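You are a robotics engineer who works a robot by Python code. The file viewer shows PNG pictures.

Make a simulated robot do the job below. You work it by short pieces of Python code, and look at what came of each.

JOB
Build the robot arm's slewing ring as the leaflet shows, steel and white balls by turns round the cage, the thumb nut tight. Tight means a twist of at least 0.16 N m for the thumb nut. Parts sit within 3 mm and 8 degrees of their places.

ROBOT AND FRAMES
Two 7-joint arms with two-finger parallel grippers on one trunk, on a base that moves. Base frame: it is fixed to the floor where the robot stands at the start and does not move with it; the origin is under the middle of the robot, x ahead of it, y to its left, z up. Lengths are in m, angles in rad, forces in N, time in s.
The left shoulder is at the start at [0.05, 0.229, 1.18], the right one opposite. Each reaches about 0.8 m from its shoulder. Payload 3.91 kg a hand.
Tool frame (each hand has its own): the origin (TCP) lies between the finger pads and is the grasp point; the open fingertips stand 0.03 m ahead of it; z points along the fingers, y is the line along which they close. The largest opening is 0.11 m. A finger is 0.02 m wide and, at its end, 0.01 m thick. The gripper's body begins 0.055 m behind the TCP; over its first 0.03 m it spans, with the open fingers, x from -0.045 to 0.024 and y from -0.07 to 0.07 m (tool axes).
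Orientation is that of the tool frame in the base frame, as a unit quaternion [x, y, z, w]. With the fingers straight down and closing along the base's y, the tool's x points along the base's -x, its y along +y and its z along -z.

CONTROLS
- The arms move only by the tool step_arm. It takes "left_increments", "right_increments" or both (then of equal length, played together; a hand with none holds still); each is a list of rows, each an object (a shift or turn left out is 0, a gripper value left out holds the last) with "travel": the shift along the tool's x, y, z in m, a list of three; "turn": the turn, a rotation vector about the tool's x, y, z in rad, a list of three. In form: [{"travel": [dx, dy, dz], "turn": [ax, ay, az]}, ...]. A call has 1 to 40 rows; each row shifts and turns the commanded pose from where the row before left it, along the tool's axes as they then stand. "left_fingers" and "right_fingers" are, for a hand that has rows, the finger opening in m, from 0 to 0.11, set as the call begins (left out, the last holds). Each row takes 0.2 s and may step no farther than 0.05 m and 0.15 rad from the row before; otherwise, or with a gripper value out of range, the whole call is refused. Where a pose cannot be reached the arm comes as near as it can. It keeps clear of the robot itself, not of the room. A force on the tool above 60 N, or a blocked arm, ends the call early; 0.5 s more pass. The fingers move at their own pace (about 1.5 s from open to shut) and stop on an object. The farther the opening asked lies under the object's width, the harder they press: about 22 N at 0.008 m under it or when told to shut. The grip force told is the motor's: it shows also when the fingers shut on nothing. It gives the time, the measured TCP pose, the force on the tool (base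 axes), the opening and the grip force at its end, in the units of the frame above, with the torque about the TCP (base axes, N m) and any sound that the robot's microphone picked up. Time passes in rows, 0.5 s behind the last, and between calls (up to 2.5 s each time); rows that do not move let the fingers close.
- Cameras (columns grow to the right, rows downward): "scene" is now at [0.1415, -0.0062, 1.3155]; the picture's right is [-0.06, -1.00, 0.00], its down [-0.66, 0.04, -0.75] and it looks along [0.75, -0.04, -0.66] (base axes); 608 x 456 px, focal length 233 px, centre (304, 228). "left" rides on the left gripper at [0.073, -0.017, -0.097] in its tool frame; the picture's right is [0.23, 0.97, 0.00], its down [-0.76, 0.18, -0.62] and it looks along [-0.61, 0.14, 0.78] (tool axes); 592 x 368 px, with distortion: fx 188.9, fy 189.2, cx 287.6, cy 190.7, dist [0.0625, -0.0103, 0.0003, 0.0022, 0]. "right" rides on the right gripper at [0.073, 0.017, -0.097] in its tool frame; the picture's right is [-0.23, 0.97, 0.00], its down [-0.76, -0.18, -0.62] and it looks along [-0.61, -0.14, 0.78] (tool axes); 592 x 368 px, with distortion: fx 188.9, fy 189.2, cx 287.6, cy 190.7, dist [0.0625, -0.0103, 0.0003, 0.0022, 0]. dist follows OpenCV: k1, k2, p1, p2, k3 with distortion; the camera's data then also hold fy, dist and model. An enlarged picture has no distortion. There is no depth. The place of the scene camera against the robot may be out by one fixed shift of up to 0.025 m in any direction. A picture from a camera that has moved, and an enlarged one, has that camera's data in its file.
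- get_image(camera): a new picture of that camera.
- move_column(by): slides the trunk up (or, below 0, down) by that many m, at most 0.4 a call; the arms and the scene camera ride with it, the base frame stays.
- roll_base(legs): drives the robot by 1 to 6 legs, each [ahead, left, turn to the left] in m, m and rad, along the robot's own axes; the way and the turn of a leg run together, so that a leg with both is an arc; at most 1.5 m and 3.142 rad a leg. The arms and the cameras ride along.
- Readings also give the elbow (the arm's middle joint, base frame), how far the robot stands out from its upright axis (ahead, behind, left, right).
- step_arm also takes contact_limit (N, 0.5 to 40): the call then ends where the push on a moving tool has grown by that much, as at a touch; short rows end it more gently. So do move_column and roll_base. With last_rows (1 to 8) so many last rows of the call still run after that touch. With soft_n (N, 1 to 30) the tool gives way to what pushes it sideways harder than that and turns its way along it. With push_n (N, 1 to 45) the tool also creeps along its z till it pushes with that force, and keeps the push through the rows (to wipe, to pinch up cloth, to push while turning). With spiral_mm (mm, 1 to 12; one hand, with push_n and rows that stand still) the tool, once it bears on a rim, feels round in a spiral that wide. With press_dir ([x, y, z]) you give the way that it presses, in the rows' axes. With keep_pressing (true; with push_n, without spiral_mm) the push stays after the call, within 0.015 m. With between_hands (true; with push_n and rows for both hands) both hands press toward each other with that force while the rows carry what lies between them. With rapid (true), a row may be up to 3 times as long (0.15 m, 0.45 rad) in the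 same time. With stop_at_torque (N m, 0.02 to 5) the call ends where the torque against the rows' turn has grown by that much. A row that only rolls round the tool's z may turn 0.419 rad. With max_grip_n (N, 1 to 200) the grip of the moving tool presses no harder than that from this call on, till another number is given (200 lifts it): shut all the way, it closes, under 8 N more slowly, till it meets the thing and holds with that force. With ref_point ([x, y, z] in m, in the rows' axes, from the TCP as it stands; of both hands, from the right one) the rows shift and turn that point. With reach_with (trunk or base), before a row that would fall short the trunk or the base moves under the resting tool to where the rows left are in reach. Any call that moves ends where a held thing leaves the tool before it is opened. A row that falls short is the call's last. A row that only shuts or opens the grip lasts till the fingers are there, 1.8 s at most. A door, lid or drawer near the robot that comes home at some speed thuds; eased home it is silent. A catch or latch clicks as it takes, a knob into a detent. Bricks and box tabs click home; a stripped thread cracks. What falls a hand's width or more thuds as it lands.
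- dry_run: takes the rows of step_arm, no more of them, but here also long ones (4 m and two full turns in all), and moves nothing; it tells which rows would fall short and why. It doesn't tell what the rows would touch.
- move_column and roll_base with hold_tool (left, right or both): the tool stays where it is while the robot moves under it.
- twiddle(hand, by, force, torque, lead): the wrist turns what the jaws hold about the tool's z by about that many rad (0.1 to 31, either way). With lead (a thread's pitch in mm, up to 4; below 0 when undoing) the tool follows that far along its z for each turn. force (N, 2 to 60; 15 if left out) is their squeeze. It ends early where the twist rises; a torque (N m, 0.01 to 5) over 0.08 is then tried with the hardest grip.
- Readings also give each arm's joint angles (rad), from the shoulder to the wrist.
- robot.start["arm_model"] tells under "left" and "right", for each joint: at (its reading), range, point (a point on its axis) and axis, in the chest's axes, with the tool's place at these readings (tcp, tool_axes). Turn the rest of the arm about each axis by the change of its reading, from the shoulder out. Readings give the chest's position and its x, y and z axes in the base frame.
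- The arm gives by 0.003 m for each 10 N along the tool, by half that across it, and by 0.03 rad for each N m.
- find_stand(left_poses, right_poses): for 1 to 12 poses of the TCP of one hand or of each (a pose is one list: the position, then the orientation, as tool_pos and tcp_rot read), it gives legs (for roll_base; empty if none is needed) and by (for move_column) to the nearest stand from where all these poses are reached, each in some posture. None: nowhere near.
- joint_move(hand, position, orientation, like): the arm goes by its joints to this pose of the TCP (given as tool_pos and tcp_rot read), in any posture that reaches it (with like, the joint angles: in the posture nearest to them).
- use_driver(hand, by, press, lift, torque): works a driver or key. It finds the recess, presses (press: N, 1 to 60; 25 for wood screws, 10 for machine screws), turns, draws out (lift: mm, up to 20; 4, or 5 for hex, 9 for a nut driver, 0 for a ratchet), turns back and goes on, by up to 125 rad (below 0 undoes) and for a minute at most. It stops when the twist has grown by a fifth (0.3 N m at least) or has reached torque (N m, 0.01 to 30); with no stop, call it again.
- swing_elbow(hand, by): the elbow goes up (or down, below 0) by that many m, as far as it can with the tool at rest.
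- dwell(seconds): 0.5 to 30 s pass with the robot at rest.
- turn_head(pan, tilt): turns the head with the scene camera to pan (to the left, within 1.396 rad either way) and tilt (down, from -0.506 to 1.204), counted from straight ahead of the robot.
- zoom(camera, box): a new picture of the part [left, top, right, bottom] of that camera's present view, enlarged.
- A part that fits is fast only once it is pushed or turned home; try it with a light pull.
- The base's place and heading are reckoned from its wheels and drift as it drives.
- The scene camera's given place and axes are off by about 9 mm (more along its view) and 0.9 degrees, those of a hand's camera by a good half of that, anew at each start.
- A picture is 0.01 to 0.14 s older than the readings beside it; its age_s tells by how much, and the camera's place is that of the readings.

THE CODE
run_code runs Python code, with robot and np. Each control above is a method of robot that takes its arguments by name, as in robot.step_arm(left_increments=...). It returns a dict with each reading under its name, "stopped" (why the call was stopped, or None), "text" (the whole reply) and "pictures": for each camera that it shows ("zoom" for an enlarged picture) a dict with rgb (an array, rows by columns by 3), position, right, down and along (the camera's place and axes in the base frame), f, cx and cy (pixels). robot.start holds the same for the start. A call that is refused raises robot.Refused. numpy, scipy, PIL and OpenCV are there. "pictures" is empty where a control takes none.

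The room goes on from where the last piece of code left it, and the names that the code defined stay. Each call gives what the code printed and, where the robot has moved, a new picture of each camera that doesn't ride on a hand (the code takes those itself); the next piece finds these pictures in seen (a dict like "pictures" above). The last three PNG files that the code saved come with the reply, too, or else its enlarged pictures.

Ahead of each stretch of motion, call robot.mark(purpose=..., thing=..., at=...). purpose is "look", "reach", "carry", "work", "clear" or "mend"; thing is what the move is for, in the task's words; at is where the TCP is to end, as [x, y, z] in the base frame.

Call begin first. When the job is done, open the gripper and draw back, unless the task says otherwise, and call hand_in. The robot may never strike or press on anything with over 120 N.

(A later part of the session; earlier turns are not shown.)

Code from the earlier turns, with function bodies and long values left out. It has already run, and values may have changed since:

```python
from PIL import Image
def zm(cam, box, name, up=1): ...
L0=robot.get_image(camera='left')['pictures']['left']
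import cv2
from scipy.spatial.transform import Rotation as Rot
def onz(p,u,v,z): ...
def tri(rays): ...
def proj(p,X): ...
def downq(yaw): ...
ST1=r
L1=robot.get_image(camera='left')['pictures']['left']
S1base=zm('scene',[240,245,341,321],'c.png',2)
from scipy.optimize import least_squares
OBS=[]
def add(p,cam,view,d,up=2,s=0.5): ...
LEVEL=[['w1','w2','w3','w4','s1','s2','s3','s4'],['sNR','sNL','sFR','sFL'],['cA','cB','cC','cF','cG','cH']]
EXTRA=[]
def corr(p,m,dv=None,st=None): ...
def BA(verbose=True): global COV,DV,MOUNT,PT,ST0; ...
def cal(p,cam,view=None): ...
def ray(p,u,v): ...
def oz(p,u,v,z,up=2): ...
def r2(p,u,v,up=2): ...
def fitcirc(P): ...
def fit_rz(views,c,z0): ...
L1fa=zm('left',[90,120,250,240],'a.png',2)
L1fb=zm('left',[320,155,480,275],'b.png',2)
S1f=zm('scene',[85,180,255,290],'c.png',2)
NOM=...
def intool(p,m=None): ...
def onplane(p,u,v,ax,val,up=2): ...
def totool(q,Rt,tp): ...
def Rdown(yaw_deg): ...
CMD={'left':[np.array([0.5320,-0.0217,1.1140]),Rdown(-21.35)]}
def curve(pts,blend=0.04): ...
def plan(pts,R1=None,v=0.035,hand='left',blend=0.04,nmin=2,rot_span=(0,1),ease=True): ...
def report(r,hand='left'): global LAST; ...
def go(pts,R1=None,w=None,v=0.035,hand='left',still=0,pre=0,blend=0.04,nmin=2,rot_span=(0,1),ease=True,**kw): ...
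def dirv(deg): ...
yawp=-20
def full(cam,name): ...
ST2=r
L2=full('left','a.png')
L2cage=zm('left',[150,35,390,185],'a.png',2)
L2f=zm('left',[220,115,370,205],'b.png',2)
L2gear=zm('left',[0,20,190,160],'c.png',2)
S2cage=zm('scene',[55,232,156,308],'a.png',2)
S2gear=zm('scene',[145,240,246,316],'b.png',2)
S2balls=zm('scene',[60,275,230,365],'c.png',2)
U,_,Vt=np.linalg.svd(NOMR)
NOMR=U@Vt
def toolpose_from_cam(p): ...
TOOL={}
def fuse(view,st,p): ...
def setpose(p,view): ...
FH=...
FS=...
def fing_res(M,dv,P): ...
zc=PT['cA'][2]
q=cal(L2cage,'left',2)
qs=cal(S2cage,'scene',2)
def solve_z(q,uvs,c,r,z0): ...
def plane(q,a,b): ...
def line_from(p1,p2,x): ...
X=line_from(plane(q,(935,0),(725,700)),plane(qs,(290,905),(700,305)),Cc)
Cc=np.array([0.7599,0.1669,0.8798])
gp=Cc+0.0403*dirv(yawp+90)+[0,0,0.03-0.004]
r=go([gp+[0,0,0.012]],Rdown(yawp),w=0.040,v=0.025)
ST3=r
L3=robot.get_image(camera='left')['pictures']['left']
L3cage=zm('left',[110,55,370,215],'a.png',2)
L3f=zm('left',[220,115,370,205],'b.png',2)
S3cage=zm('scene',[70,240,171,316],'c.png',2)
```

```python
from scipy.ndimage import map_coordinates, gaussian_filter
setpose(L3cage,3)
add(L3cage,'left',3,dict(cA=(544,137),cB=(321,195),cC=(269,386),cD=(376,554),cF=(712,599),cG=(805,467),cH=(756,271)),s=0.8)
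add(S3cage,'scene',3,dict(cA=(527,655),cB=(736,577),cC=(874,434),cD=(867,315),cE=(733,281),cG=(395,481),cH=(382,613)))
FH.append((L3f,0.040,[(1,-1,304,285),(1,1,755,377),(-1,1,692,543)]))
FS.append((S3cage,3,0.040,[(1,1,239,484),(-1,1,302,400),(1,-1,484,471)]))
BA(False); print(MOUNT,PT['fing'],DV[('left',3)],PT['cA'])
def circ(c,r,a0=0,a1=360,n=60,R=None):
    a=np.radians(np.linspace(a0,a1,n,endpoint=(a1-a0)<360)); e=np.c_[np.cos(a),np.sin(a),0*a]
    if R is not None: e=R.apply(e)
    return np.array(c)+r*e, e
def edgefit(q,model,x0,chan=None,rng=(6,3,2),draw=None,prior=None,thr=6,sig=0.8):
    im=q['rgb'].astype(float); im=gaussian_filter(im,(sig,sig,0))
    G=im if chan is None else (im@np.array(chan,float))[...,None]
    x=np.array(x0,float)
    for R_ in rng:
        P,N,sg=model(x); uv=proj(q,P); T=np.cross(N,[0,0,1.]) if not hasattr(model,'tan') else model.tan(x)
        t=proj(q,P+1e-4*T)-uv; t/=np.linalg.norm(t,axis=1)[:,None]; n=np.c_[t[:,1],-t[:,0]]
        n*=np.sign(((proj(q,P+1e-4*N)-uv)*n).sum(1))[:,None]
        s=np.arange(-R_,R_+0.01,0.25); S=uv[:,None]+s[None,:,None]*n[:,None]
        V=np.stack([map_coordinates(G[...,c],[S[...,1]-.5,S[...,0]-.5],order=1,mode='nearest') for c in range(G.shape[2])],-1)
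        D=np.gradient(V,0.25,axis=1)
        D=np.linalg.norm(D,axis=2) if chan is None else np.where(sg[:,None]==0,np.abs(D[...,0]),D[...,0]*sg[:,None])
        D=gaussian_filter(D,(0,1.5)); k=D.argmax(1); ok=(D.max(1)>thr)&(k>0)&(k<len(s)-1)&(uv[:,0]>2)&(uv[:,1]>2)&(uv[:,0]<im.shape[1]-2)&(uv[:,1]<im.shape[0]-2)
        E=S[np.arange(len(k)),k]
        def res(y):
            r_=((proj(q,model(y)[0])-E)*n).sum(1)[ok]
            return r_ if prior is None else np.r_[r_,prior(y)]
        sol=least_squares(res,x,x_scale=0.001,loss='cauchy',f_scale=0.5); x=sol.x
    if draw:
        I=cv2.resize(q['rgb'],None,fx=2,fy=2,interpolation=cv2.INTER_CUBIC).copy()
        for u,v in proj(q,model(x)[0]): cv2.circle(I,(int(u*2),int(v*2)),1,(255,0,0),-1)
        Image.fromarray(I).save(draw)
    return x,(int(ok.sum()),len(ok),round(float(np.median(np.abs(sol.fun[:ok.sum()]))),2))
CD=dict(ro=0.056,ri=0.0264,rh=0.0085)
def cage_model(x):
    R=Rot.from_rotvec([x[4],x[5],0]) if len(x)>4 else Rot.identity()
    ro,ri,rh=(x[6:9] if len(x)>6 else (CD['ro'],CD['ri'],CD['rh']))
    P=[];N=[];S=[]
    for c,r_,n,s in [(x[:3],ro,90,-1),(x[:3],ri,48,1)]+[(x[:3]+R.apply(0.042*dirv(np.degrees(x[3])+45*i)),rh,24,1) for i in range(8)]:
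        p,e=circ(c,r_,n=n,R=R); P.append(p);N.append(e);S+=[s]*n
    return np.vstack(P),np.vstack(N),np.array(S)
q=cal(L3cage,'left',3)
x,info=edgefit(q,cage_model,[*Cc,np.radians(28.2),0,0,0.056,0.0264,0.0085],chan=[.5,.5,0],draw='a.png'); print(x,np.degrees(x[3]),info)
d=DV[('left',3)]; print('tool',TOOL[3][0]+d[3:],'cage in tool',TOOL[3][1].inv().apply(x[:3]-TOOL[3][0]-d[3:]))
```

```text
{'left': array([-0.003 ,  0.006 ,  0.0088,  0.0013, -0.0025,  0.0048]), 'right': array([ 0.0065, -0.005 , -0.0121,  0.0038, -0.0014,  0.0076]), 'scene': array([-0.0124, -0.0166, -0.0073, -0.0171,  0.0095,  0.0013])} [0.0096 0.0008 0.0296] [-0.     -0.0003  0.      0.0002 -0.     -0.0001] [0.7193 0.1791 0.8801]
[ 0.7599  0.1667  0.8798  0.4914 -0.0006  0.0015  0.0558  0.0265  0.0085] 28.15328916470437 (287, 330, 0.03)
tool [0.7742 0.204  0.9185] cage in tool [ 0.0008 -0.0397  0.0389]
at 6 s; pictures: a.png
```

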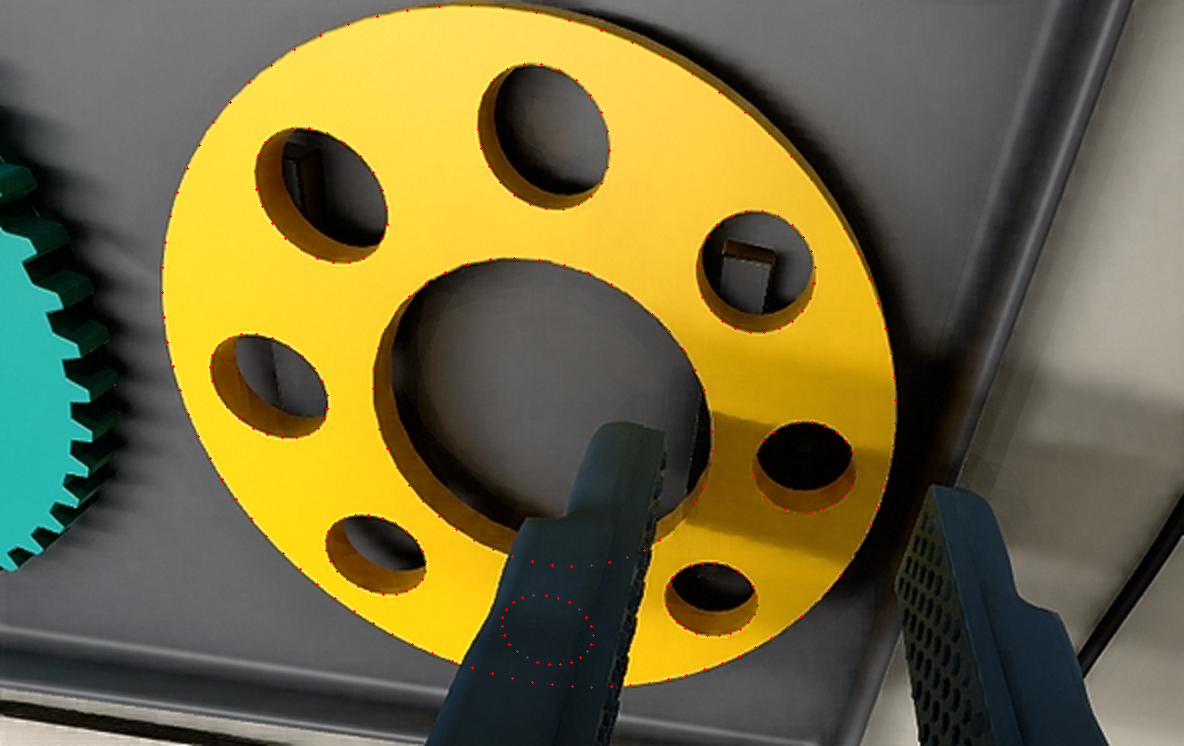

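```python
CD.update(ro=0.0558,ri=0.0265)
p,R=CMD['left']
r=go([p+R.apply([0.0007,0.0005,0.0127])],v=0.01)
r=go([],w=0.02,still=1)
L4=zm('left',[110,70,370,230],'a.png',2); fuse(4,r,L4); setpose(L4,4)
def world2tool_fit(pic,model,x0,**kw):
    # fit in a frame that rides with the tool: origin TCP, axes x=-tool x, y=tool y, z=-tool z (so z is up)
    q=intool(pic); F=np.diag([-1.,1,-1])
    for k in ('position','right','down','along'): q[k]=F@q[k]
    return edgefit(q,model,x0,**kw)
x,info=world2tool_fit(L4,cage_model,[0,-0.0402,-0.0262,np.radians(28.15-yawp),0,0],chan=[.5,.5,0],draw='a.png'); print(x,np.degrees(x[3]),info)
```

```text
t 6.6 stopped None | pos [0.7742 0.205  0.9056] err mm [ 1.  -0.5  0.5] roterr [-0.0039  0.0007  0.0013] | F [0.1, 0.9, 1.1] T [0.04, -0.01, -0.01] | w 0.0396 g 0.0
   >> left joints allow a turn about the tool's z of: [0.175, -5.76]
t 7.1 stopped None | pos [0.7743 0.2052 0.9055] err mm [ 1.1 -0.3  0.4] roterr [-0.0023 -0.0016  0.0013] | F [1.1, 0.7, -0.4] T [0.06, -0.03, -0.01] | w 0.03 g 21.8
   >> left joints allow a turn about the tool's z of: [0.175, -5.76]
fuse diff [-1.  -0.3  0.4] [-0.0005  0.0018 -0.0005]
[ 0.0005 -0.0402 -0.0264  0.8456  0.0005  0.0018] 48.449272212305566 (273, 330, 0.24)
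at 7 s; pictures: scene, a.png
```

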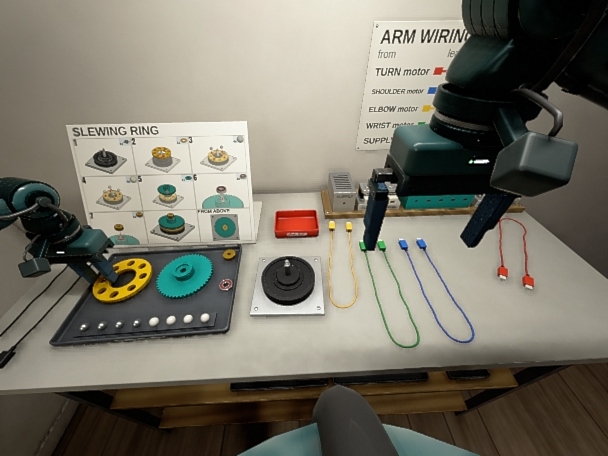

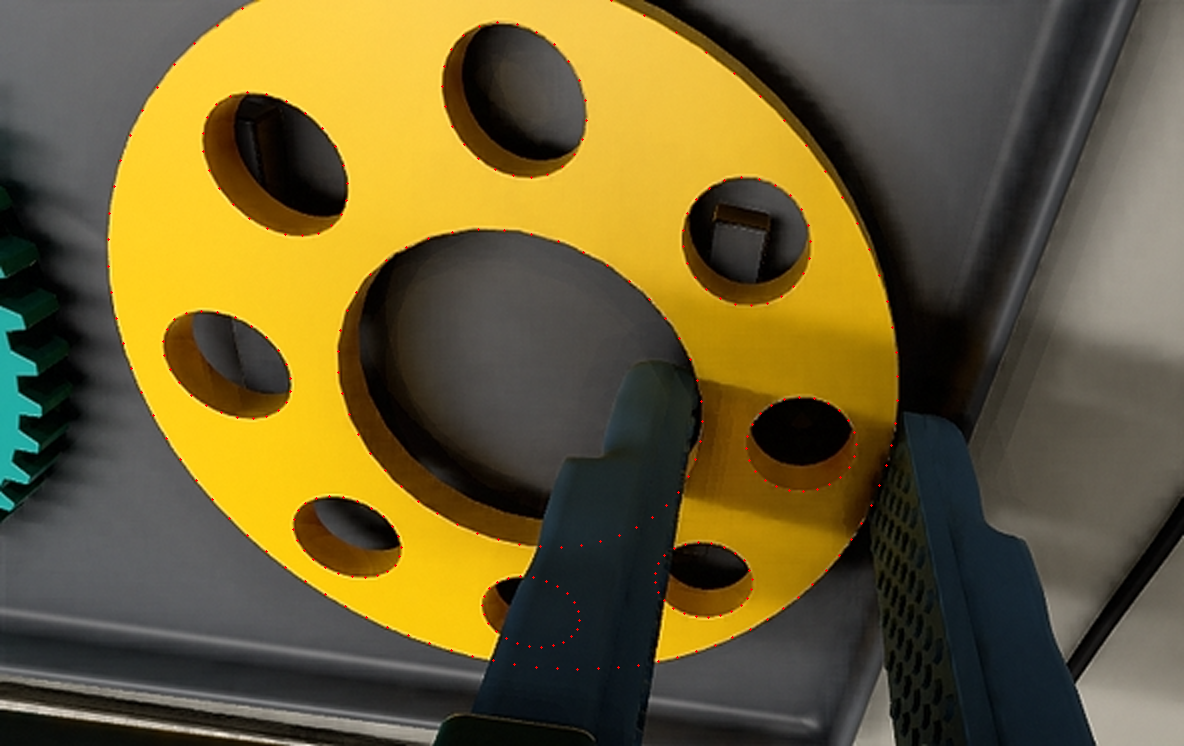

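```python
B=np.mean([PT[k] for k in ('sFL','sFR','sNL','sNR')],axis=0); print('B',B)
yawB=np.degrees(np.arctan2(*(PT['sFL']+PT['sFR']-PT['sNL']-PT['sNR'])[1::-1])); print('yawB',yawB, np.degrees(np.arctan2(*(PT['sFL']-PT['sFR']+PT['sNL']-PT['sNR'])[1::-1]))-90)
yawq=yawB-3.45
robot.mark(purpose='carry',thing='cage',at=list(B+0.0402*dirv(yawq+90)+[0,0,0.06]))
p,R=CMD['left']
r=go([p+[0,0,0.025]],v=0.015)
L5=zm('left',[110,60,370,222],'a.png',2)
x,info=world2tool_fit(L5,cage_model,[0,-0.0402,-0.0262,np.radians(28.15-yawp),0,0,0.0558,0.0265,0.0085],chan=[.5,.5,0],rng=(8,4,2),draw='a.png'); print(x,np.degrees(x[3]),info)
```

```text
B [ 0.605  -0.1683  0.8729]
yawB -23.279395011830005 -23.227438505684248
t 8.1 stopped None | pos [0.7723 0.2046 0.929 ] err mm [-0.9 -0.9 -1.1] roterr [-0.0023 -0.0016  0.0013] | F [0.1, -0.3, -0.3] T [0.04, -0.04, 0.01] | w 0.0299 g 21.9
   >> left joints allow a turn about the tool's z of: [0.175, -5.76]
[ 0.0006 -0.0402 -0.0265  0.8455  0.0009  0.0016  0.0558  0.0265  0.0085] 48.44175371015128 (275, 330, 0.03)
at 8 s; pictures: scene, a.png
```

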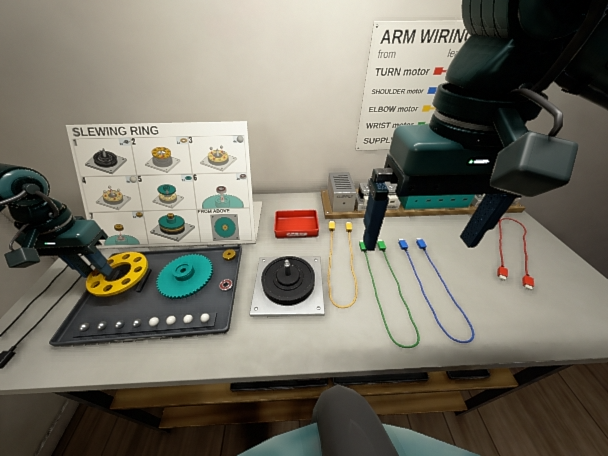

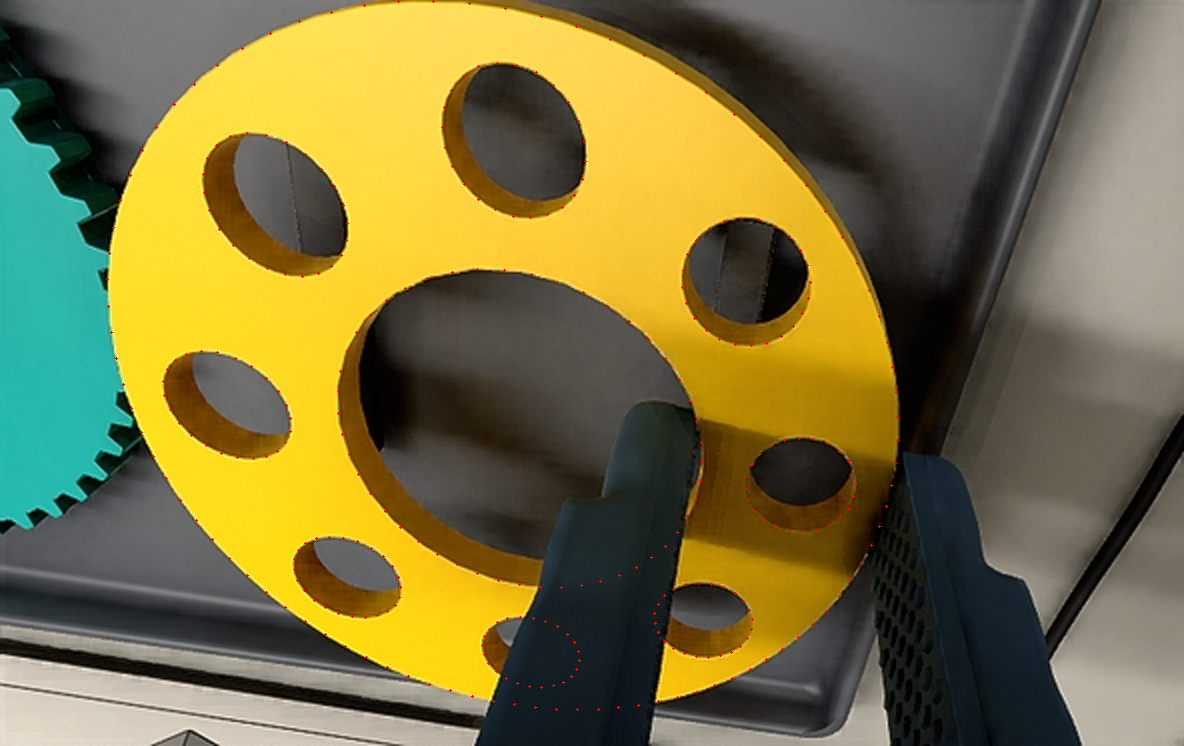

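```python
def Rz(deg): return Rot.from_euler('z',np.radians(deg))
off=np.array([0.0006,-0.0402,0])
tg=B-Rz(yawq).apply(off); tg[2]=0.989
p,R=CMD['left']; D=tg-p
w1=p+0.2*D; w1[2]=0.985; w2=p+0.7*D; w2[2]=1.0
r=go([w1,w2,tg],Rdown(yawq),v=0.045,blend=0.08)
print(r['left_joint angles'],r['left_elbow'])
ST6=r; L6=zm('left',[90,10,400,203],'a.png',2); fuse(6,r,L6); setpose(L6,6)
S6=zm('scene',[215,215,345,320],'b.png',2)
R6=zm('right',[320,72,490,178],'c.png',2)
```

```text
t 10.9 stopped None | pos [ 0.6196 -0.1319  0.9892] err mm [-3.   0.2  0.2] roterr [0.0009 0.0039 0.0003] | F [0.0, 0.0, 1.3] T [-0.01, 0.0, 0.02] | w 0.0299 g 22.4
   >> left joints allow a turn about the tool's z of: [1.047, -5.061]
[1.419, 0.473, -1.41, 1.751, -1.682, 1.686, -1.97] [0.6191, 0.1669, 1.1448]
fuse diff [-0.6 -0.3 -0.7] [0.0022 0.0007 0.0027]
at 11 s; pictures: scene, a.png, b.png, c.png
```

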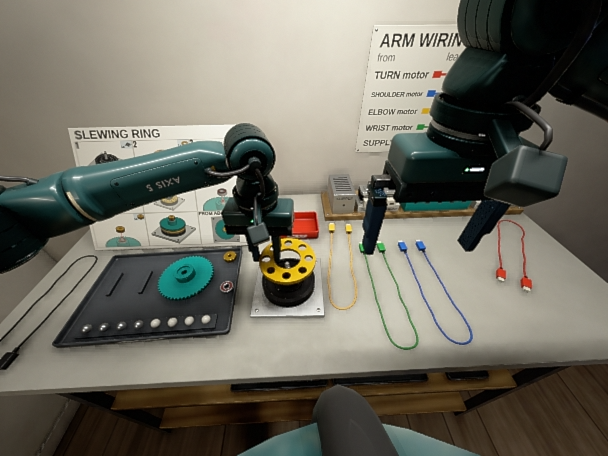

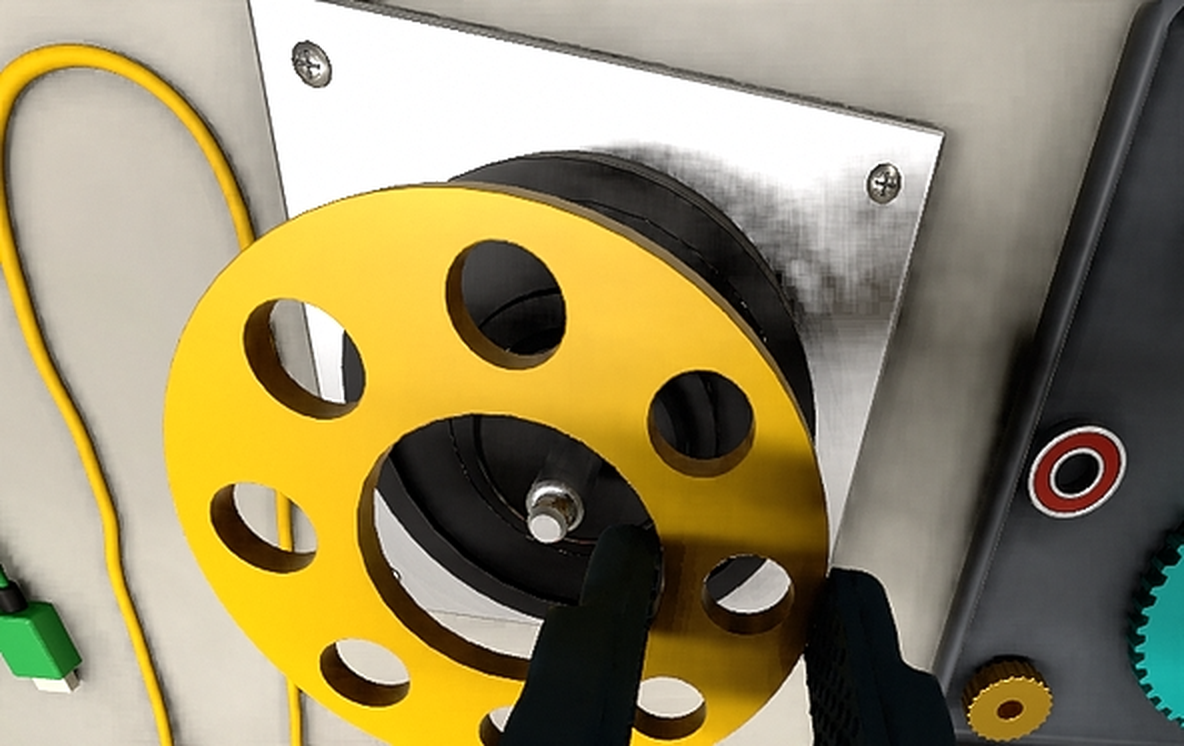

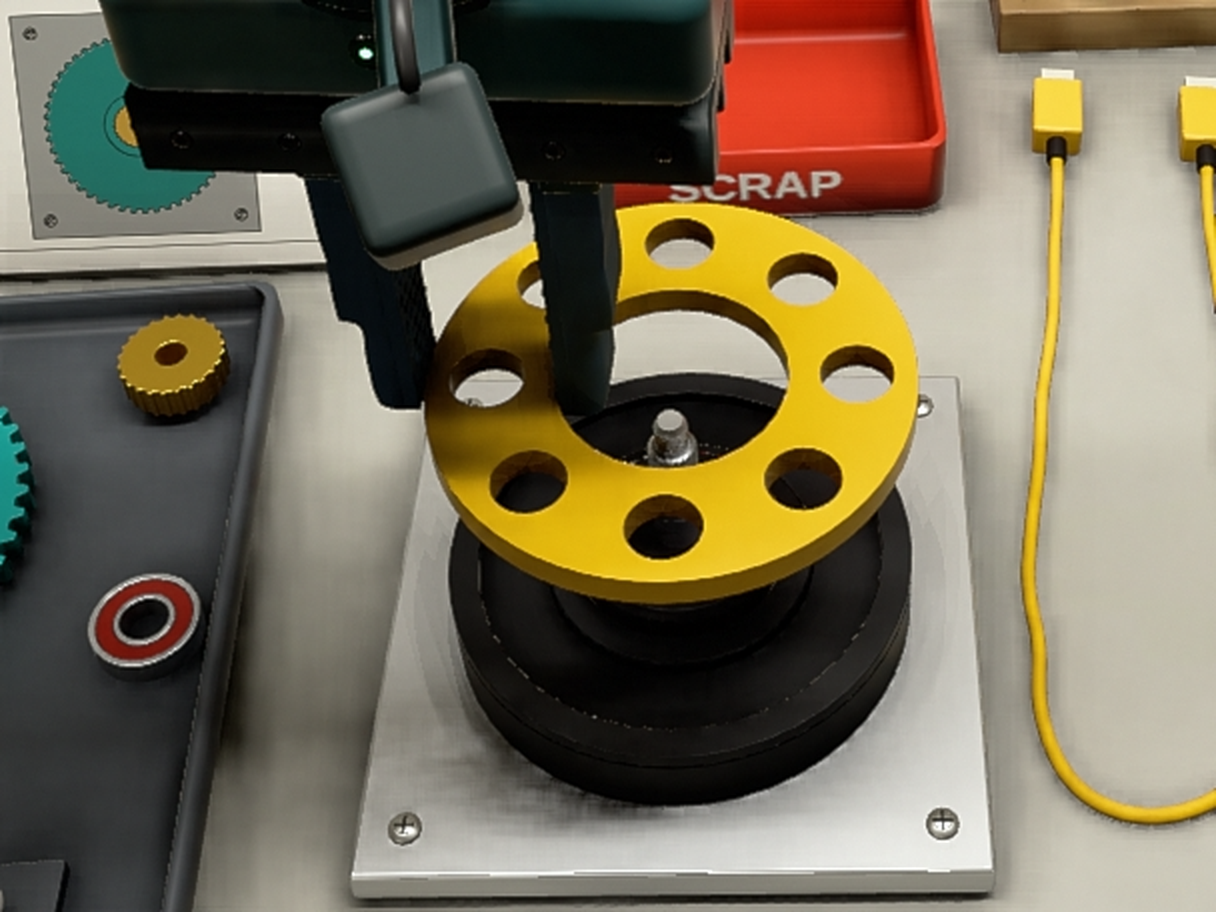

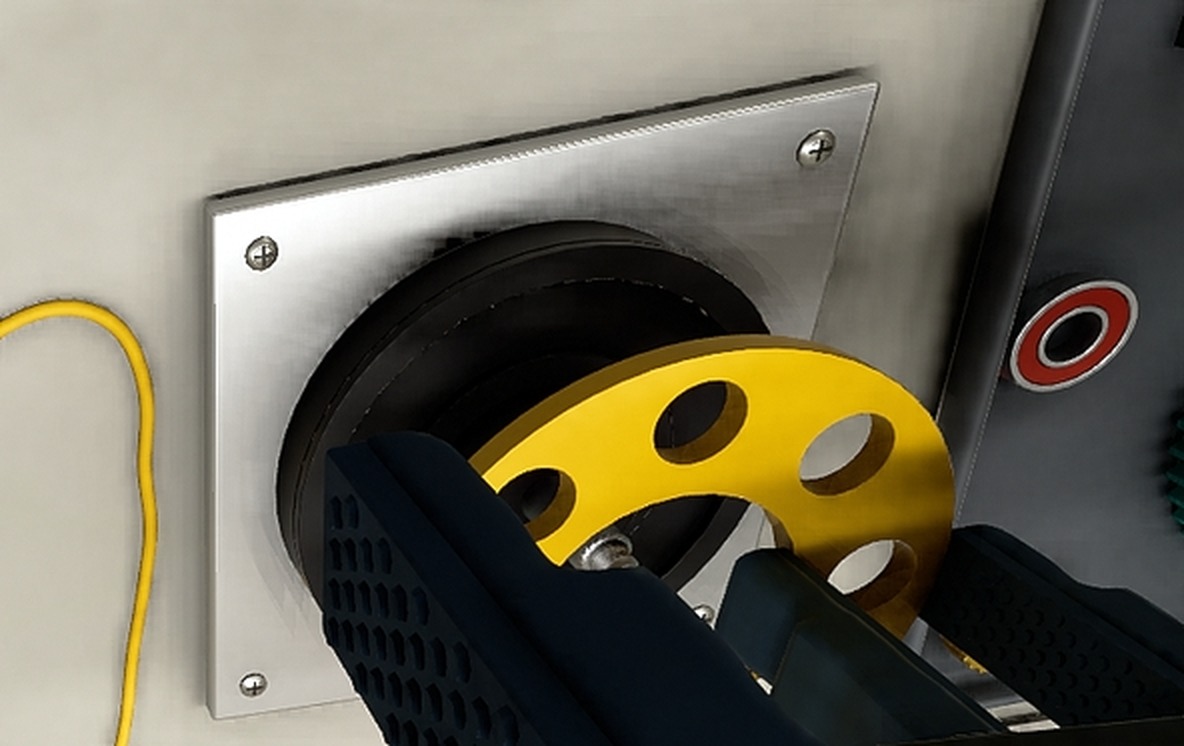

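```python
add(L6,'left',6,dict(sNR=(312,63),sNL=(884,183),tip=(545,527),bear=(1077,471),nut=(1010,710),k0=(506,304),k1=(305,358),k2=(263,528),k3=(365,672),k7=(701,423),k6=(748,594)),s=0.7)
add(S6,'scene',6,dict(sNL=(404,828),sNR=(942,823),tip=(669,421),bear=(144,620),nut=(171,353),k0=(664,527),k1=(803,479),k2=(857,374),k3=(803,279),k7=(529,482),k6=(487,378)))
add(R6,'right',6,dict(sNR=(262,253),sNL=(816,148),sFR=(253,685),bear=(1074,335),k0=(701,421),k7=(848,454)),s=0.7)
for k in '012367': PT['k'+k]=np.array([0.6,-0.17,0.963])
def sq(M,dv,P):
    c=np.mean([P[k] for k in ('sFL','sFR','sNL','sNR')],axis=0)
    return list((P['tip']-c)[:2]/0.0002)+list((P['sFL']+P['sNR']-P['sFR']-P['sNL'])/0.0002)
EXTRA[:]=[fing_res,sq]
BA()
B=np.mean([PT[k] for k in ('sFL','sFR','sNL','sNR')],axis=0); print('B',B)
print('cage',fitcirc([PT['k'+k] for k in '012367']),DV[('left',6)],TOOL[6][0])
x,info=world2tool_fit(L6,cage_model,[0,-0.0402,-0.0262,np.radians(48.4),0,0,0.0558,0.0265,0.0085],chan=[.5,.5,-.8],rng=(8,4,2)); print(x,np.degrees(x[3]),info)
qb=cal(S1base,'scene',1)
print('rim outer',fit_rz([(qb,[(257,410),(590,128),(902,385),(570,661),(330,230),(840,230),(350,590),(810,580)])],B[:2],0.9))
print('inner step',fit_rz([(qb,[(395,380),(767,375),(578,530),(620,228),(470,265),(690,498),(450,487)])],B[:2],0.9))
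print('boss out',fit_rz([(qb,[(434,360),(726,352),(580,475),(620,238),(490,250)])],B[:2],0.9))
print('boss top',fit_rz([(qb,[(445,350),(712,345),(580,458),(480,425),(680,420)])],B[:2],0.9))
print('post foot',fit_rz([(qb,[(546,345),(609,345),(578,369)])],B[:2],0.9))
print('post shoulder',fit_rz([(qb,[(533,233),(603,233),(568,262)])],B[:2],0.94))
```

```text
cost 60.1226886223111 n 475 stand0 [-0.0004 -0.0003  0.0031]
left [-0.003   0.0061  0.0097  0.0013 -0.0026  0.0049] [0.0017 0.0016 0.0013 0.0002 0.0005 0.0007]
right [ 0.0077 -0.0063 -0.0117  0.0047 -0.0013  0.0075] [0.002  0.0021 0.0018 0.0011 0.0011 0.0011]
scene [-0.0125 -0.0163 -0.0061 -0.0175  0.0102  0.0012] [0.0016 0.0017 0.0014 0.0009 0.001  0.0011]
bear [ 0.6553 -0.0389  0.8716] [0.0005 0.0004 0.001 ]
cA [0.7191 0.1792 0.8801] [0.0005 0.0004 0.0009]
cB [0.7222 0.1473 0.8802] [0.0005 0.0004 0.0009]
cC [0.747  0.1269 0.8801] [0.0005 0.0004 0.0009]
cD [0.779  0.1301 0.8801] [0.0005 0.0004 0.0009]
cE [0.7994 0.1549 0.8801] [0.0006 0.0005 0.0009]
cF [0.796  0.1868 0.8801] [0.0005 0.0005 0.0009]
cG [0.7713 0.2071 0.8801] [0.0005 0.0005 0.0009]
cH [0.7393 0.204  0.8801] [0.0005 0.0004 0.0009]
fing [0.0096 0.0008 0.0296] [0.0001 0.0001 0.0007]
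hub [0.7191 0.0407 0.8931] [0.0005 0.0004 0.0009]
k0 [ 0.5631 -0.1519  0.9631] [0.0006 0.0005 0.001 ]
k1 [ 0.5627 -0.1838  0.9631] [0.0006 0.0006 0.0011]
k2 [ 0.5851 -0.2069  0.9629] [0.0007 0.0007 0.0011]
k3 [ 0.6174 -0.2075  0.9624] [0.0008 0.0008 0.0012]
k6 [ 0.6184 -0.1299  0.9625] [0.0014 0.0005 0.0019]
k7 [ 0.586  -0.1295  0.9633] [0.0006 0.0005 0.0011]
nut [ 0.7366 -0.0623  0.8788] [0.0006 0.0004 0.001 ]
s1 [0.6331 0.1317 0.8756] [0.0005 0.0004 0.001 ]
s2 [0.6437 0.1618 0.8755] [0.0006 0.0005 0.001 ]
s3 [0.6541 0.1921 0.8756] [0.0006 0.0005 0.001 ]
s4 [0.6647 0.2222 0.8756] [0.0006 0.0006 0.001 ]
sFL [ 0.6873 -0.1349  0.8728] [0.0007 0.0005 0.001 ]
sFR [ 0.6375 -0.2505  0.8728] [0.0007 0.0007 0.001 ]
sNL [ 0.5717 -0.085   0.8728] [0.0005 0.0005 0.001 ]
sNR [ 0.5218 -0.2006  0.8728] [0.0006 0.0006 0.001 ]
tip [ 0.6046 -0.1677  0.9439] [0.0006 0.0006 0.001 ]
w1 [0.5912 0.0111 0.8756] [0.0005 0.0004 0.001 ]
w2 [0.6017 0.0413 0.8755] [0.0005 0.0004 0.001 ]
w3 [0.6123 0.0715 0.8756] [0.0005 0.0004 0.001 ]
w4 [0.6227 0.1017 0.8756] [0.0005 0.0004 0.001 ]
B [ 0.6046 -0.1677  0.8728]
cage (array([ 0.6018, -0.1684]), np.float64(0.042004670249175244), np.float64(5.2105557815040696e-05)) [-0.0002 -0.0007  0.0003  0.0005 -0.0004  0.0003] [ 0.6193 -0.1321  0.9889]
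[ 0.0006 -0.0402 -0.0266  0.8444  0.001   0.003   0.0558  0.0265  0.0085] 48.38201262860485 (253, 330, 0.19)
rim outer (array([0.8938, 0.0578]), np.float64(0.0006171497405611687))
inner step (array([0.8941, 0.033 ]), np.float64(0.00047047822025583823))
boss out (array([0.9012, 0.0264]), np.float64(0.0009055250473674817))
boss top (array([0.9015, 0.0237]), np.float64(0.0003884709591388363))
post foot (array([0.9024, 0.0056]), np.float64(8.80792838969776e-06))
post shoulder (array([0.9329, 0.006 ]), np.float64(3.023987566332594e-05))
at 11 s; pictures: none, as the robot has not moved
```

```python
CMD['left'][0]=np.array([0.6198,-0.1325,0.9892])
tg=CMD['left'][0]+[0.0028,0.0007,0]
r=go([tg+[0,0,-0.012],tg+[0,0,-0.050]],v=0.018,blend=0.01)
L7=zm('left',[90,40,400,233],'a.png',2); fuse(7,r,L7); setpose(L7,7)
L7z=zm('left',[170,100,310,200],'b.png',2); setpose(L7z,7)
S7=zm('scene',[240,245,341,321],'c.png',2)
```

```text
t 12.0 stopped None | pos [ 0.6243 -0.1325  0.9379] err mm [ 1.7 -0.7 -1.3] roterr [-0.0006  0.0063  0.0003] | F [0.0, -0.2, 0.0] T [0.01, 0.01, -0.02] | w 0.0299 g 22.3
   >> left joints allow a turn about the tool's z of: [0.873, -5.061]
fuse diff [-1.5 -0.5  0.6] [ 0.0014 -0.0006  0.0005]
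at 12 s; pictures: scene, a.png, b.png, c.png
```

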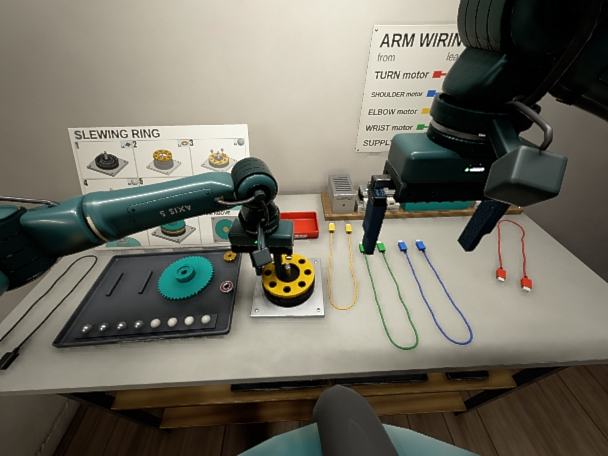

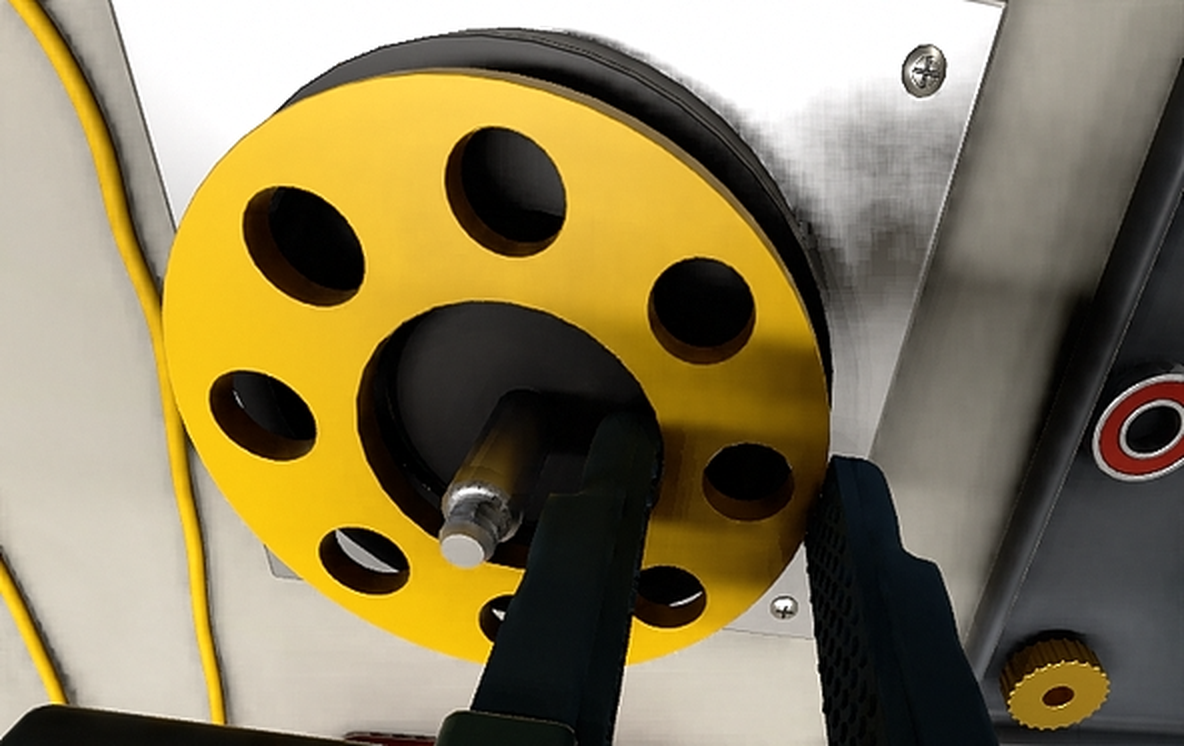

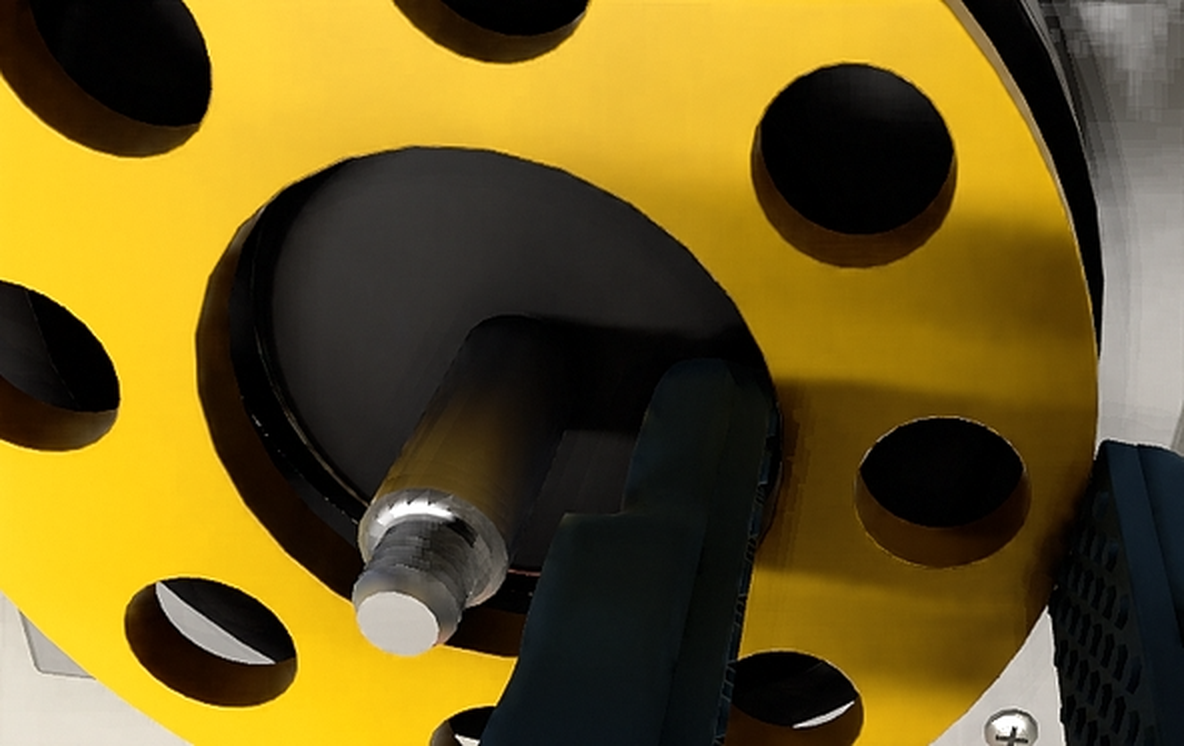

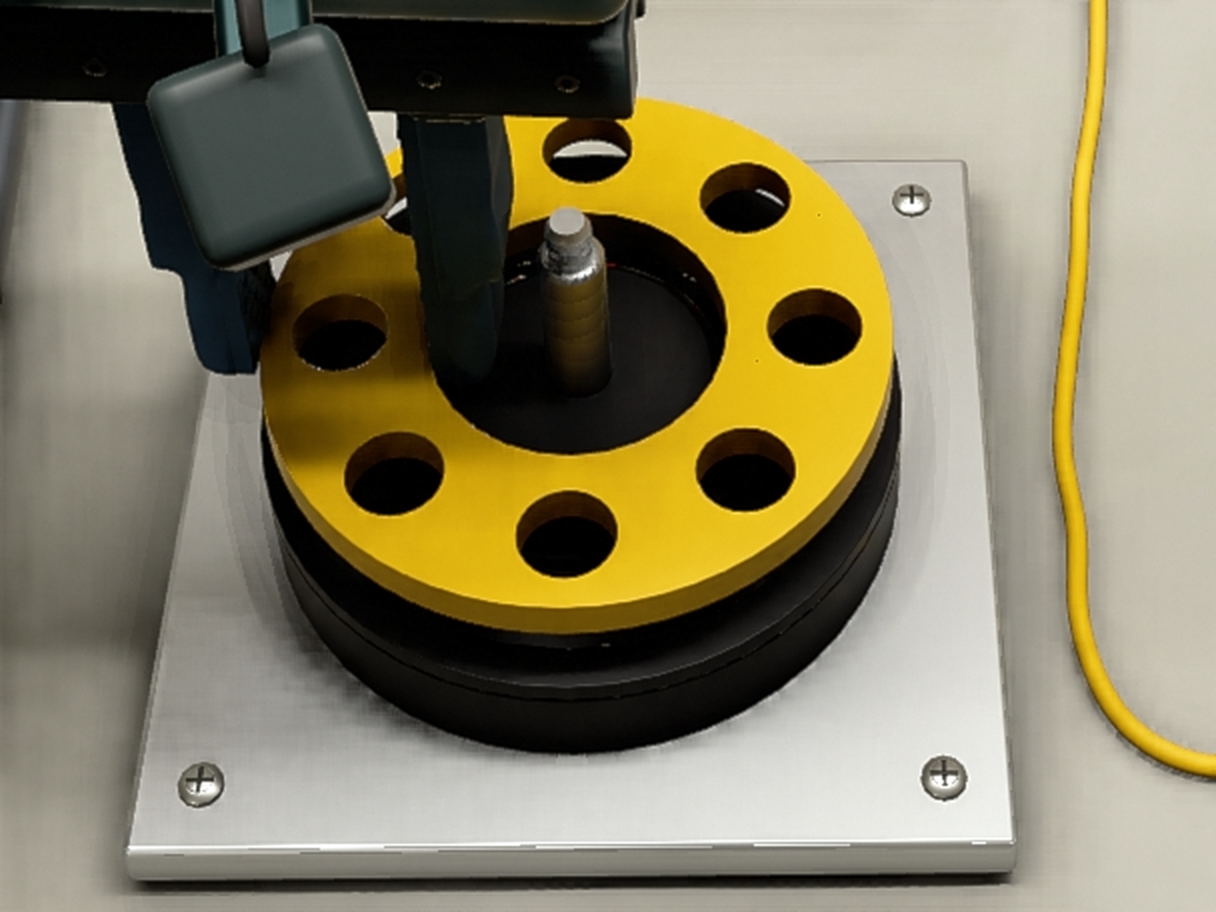

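```python
add(L7,'left',7,dict(sNL=(924,70),sFL=(784,608),nut=(1058,696),tip=(463,551),m0=(506,191),m1=(304,246),m2=(263,415),m3=(364,560),m7=(701,310),m6=(748,482)),s=0.7)
add(L7z,'left',7,dict(tip=(398,623)),s=0.7)
add(S7,'scene',7,dict(sNL=(201,784),sNR=(944,778),sFR=(911,200),tip=(567,221),m0=(567,533),m1=(745,470),m2=(814,327),m3=(745,198),m7=(394,473),m6=(340,332)))
for k in '012367': PT['m'+k]=np.array([0.6,-0.17,0.912])
BA(False)
B=np.mean([PT[k] for k in ('sFL','sFR','sNL','sNR')],axis=0); print('B',B,PT['tip'])
print('cage',fitcirc([PT['m'+k] for k in '012367']),[PT['m'+k][2].round(4) for k in '012367'],DV[('left',7)],TOOL[7][0])
for pic,c in ((L7,'left'),(S7,'scene')):
    x,info=edgefit(cal(pic,c,7),cage_model,[*B[:2],0.912,np.radians(yawB),0,0,0.0558,0.0265,0.0085],chan=[.5,.5,-.8],rng=(10,5,2)); print(x,np.degrees(x[3]),info)
q=cal(L7z,'left',7)
print('boss top edge',[ (np.linalg.norm(oz(q,u,v,0.902)[:2]-B[:2])).round(4) for u,v in [(270,320),(285,400),(330,470),(280,240),(520,572)]])
print(MOUNT)
```

```text
B [ 0.6046 -0.168   0.8725] [ 0.6046 -0.168   0.9438]
cage (array([ 0.6054, -0.1684]), np.float64(0.04195541150398875), np.float64(8.776452219533883e-05)) [np.float64(0.913), np.float64(0.9125), np.float64(0.9125), np.float64(0.9123), np.float64(0.9131), np.float64(0.9133)] [ 0.0005 -0.001   0.0003  0.0001  0.0002  0.0004] [ 0.6235 -0.1328  0.9382]
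[ 0.606  -0.1686  0.9122 -0.4058  0.0018  0.0067  0.0558  0.0265  0.0085] -23.252720501803672 (284, 330, 0.22)
[ 0.6055 -0.1684  0.9125 -0.4051  0.0027  0.0075  0.0558  0.0264  0.0084] -23.213298262113184 (270, 330, 0.21)
boss top edge [np.float64(0.0235), np.float64(0.0241), np.float64(0.0243), np.float64(0.0237), np.float64(0.0243)]
{'left': array([-0.0034,  0.0065,  0.0098,  0.0012, -0.0026,  0.0048]), 'right': array([ 0.0079, -0.006 , -0.0117,  0.0043, -0.0013,  0.0076]), 'scene': array([-0.0124, -0.0163, -0.0061, -0.0173,  0.0104,  0.001 ])}
at 12 s; pictures: none, as the robot has not moved
```

```python
p,R=CMD['left']
r=go([p+[-0.0008,0.0004,-0.002],p+[-0.0008,0.0004,-0.0068]],Rot.from_rotvec([0,-0.004,0])*R,v=0.003,blend=0.001,contact_limit=4,rot_span=(0,0.4))
S8=zm('scene',[240,245,341,321],'c.png',2)
L8=zm('left',[90,40,400,233],'a.png',2); fuse(8,r,L8); setpose(L8,8)
x,info=world2tool_fit(L8,cage_model,[0,-0.0402,-0.0262,np.radians(48.4),0,0,0.0558,0.0265,0.0085],chan=[.5,.5,-.8],rng=(8,4,2)); print(x,np.degrees(x[3]),info)
```

```text
t 13.2 stopped None | pos [ 0.6238 -0.1311  0.9319] err mm [ 2.   0.3 -0.5] roterr [-0.0005  0.0021  0.0003] | F [0.1, -0.3, -0.3] T [0.02, 0.03, -0.01] | w 0.0299 g 22.5
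   >> left joints allow a turn about the tool's z of: [0.873, -5.061]
fuse diff [-1.  -2.2  0.4] [-0.     -0.0009  0.0021]
[ 0.0005 -0.0402 -0.0265  0.8447 -0.0004  0.0026  0.0558  0.0265  0.0085] 48.39555055121878 (282, 330, 0.21)
at 13 s; pictures: scene, c.png, a.png
```

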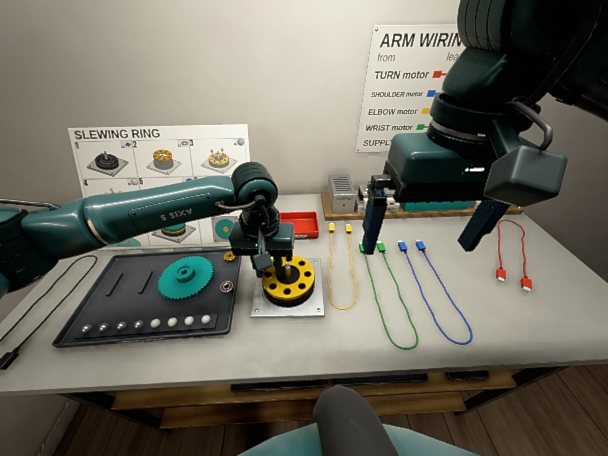

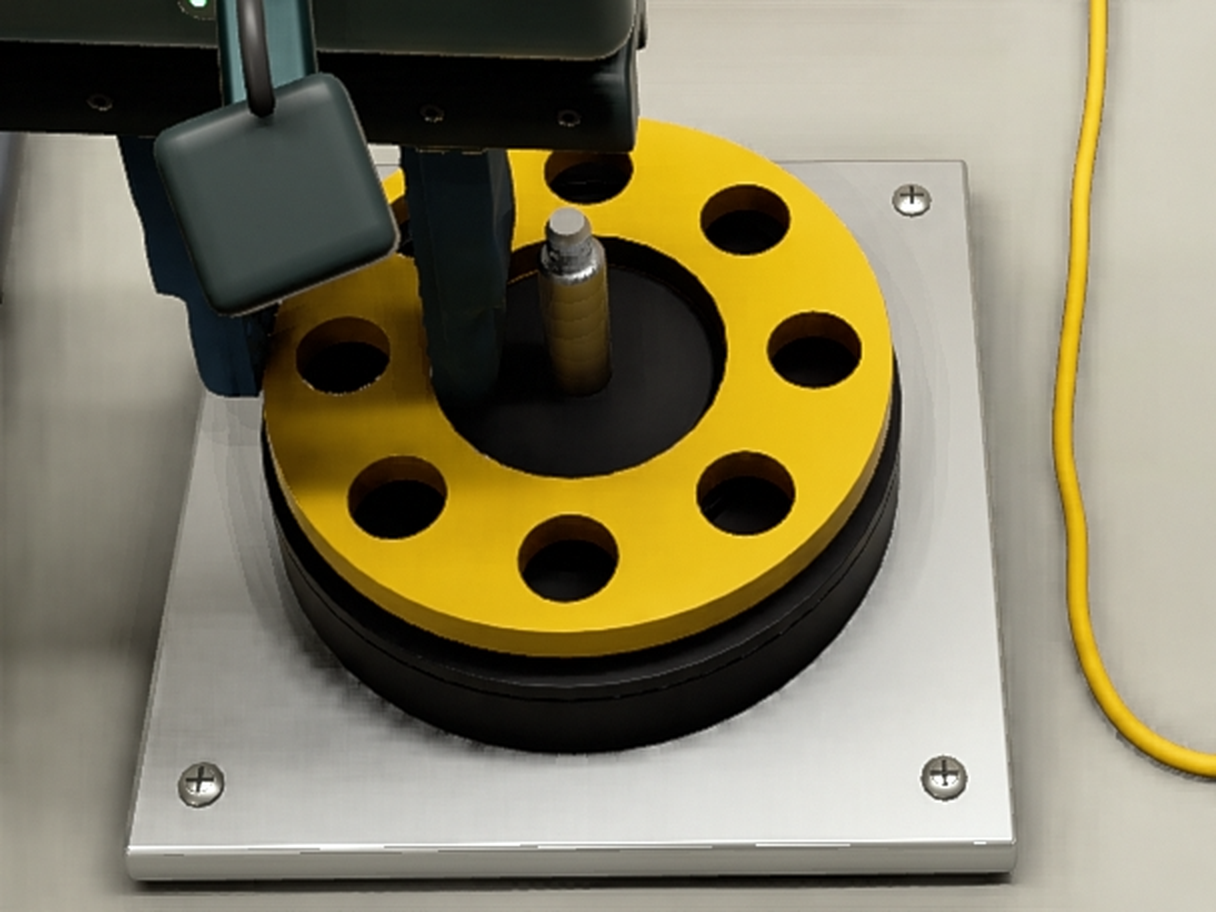

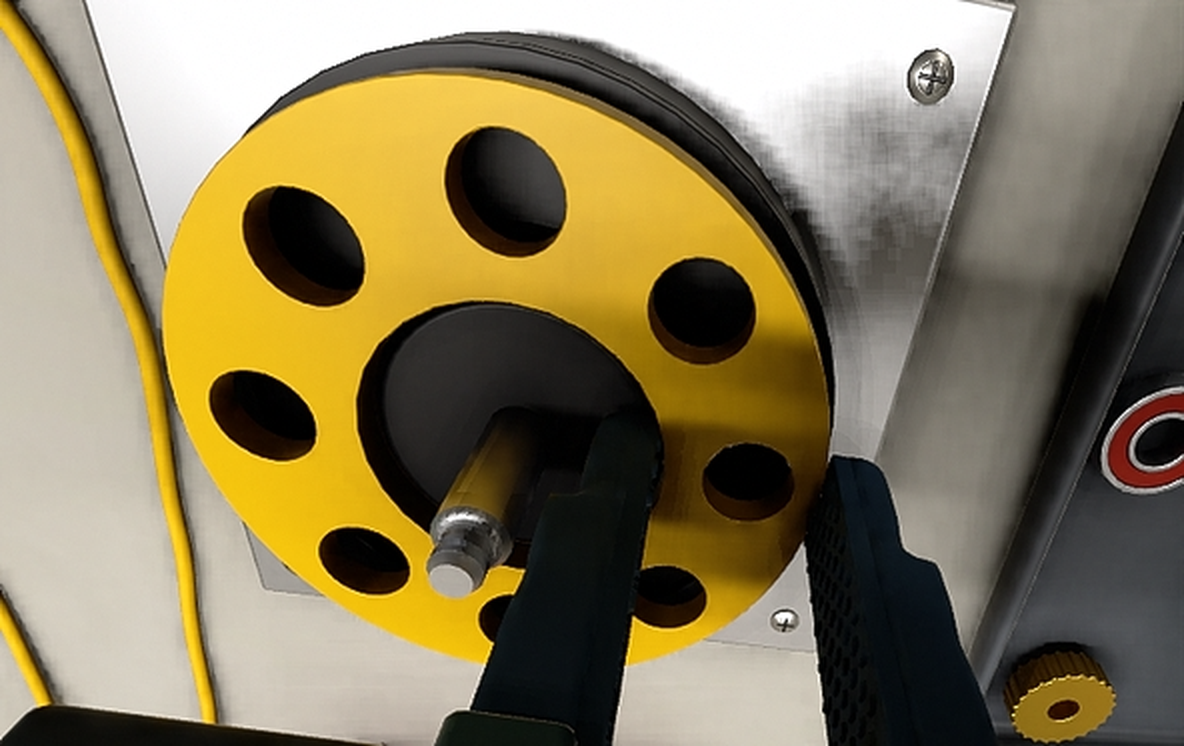

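```python
robot.mark(purpose='clear',thing='cage',at=list(CMD['left'][0]+[0,0,0.06]))
r=go([],w=0.035,still=1)
S9=zm('scene',[240,245,341,321],'c.png',2)
L9=zm('left',[90,40,400,233],'a.png',2); setpose(L9,8)
x,info=edgefit(cal(S9,'scene',7),cage_model,[*B[:2],0.901,np.radians(yawB),0,0,0.0558,0.0265,0.0085],chan=[.5,.5,-.8],rng=(10,5,2)); print(x,np.degrees(x[3]),info)
x,info=world2tool_fit(L9,cage_model,[0,-0.0402,-0.031,np.radians(48.4),0,0,0.0558,0.0265,0.0085],chan=[.5,.5,-.8],rng=(8,4,2)); print(x,np.degrees(x[3]),info)
```

```text
t 13.7 stopped None | pos [ 0.6238 -0.1311  0.9318] err mm [ 2.   0.3 -0.6] roterr [-0.0005  0.0021  0.0003] | F [-0.3, -0.1, 0.0] T [0.02, -0.03, 0.0] | w 0.0352 g 0.1
   >> left joints allow a turn about the tool's z of: [0.873, -5.061]
[ 0.6052 -0.1677  0.9018 -0.4046  0.0011  0.0027  0.0559  0.0264  0.0084] -23.183948922652604 (273, 330, 0.04)
[ 0.0003 -0.0397 -0.031   0.8455 -0.0011  0.0072  0.0558  0.0265  0.0085] 48.445501652163934 (283, 330, 0.07)
at 14 s; pictures: scene, c.png, a.png
```

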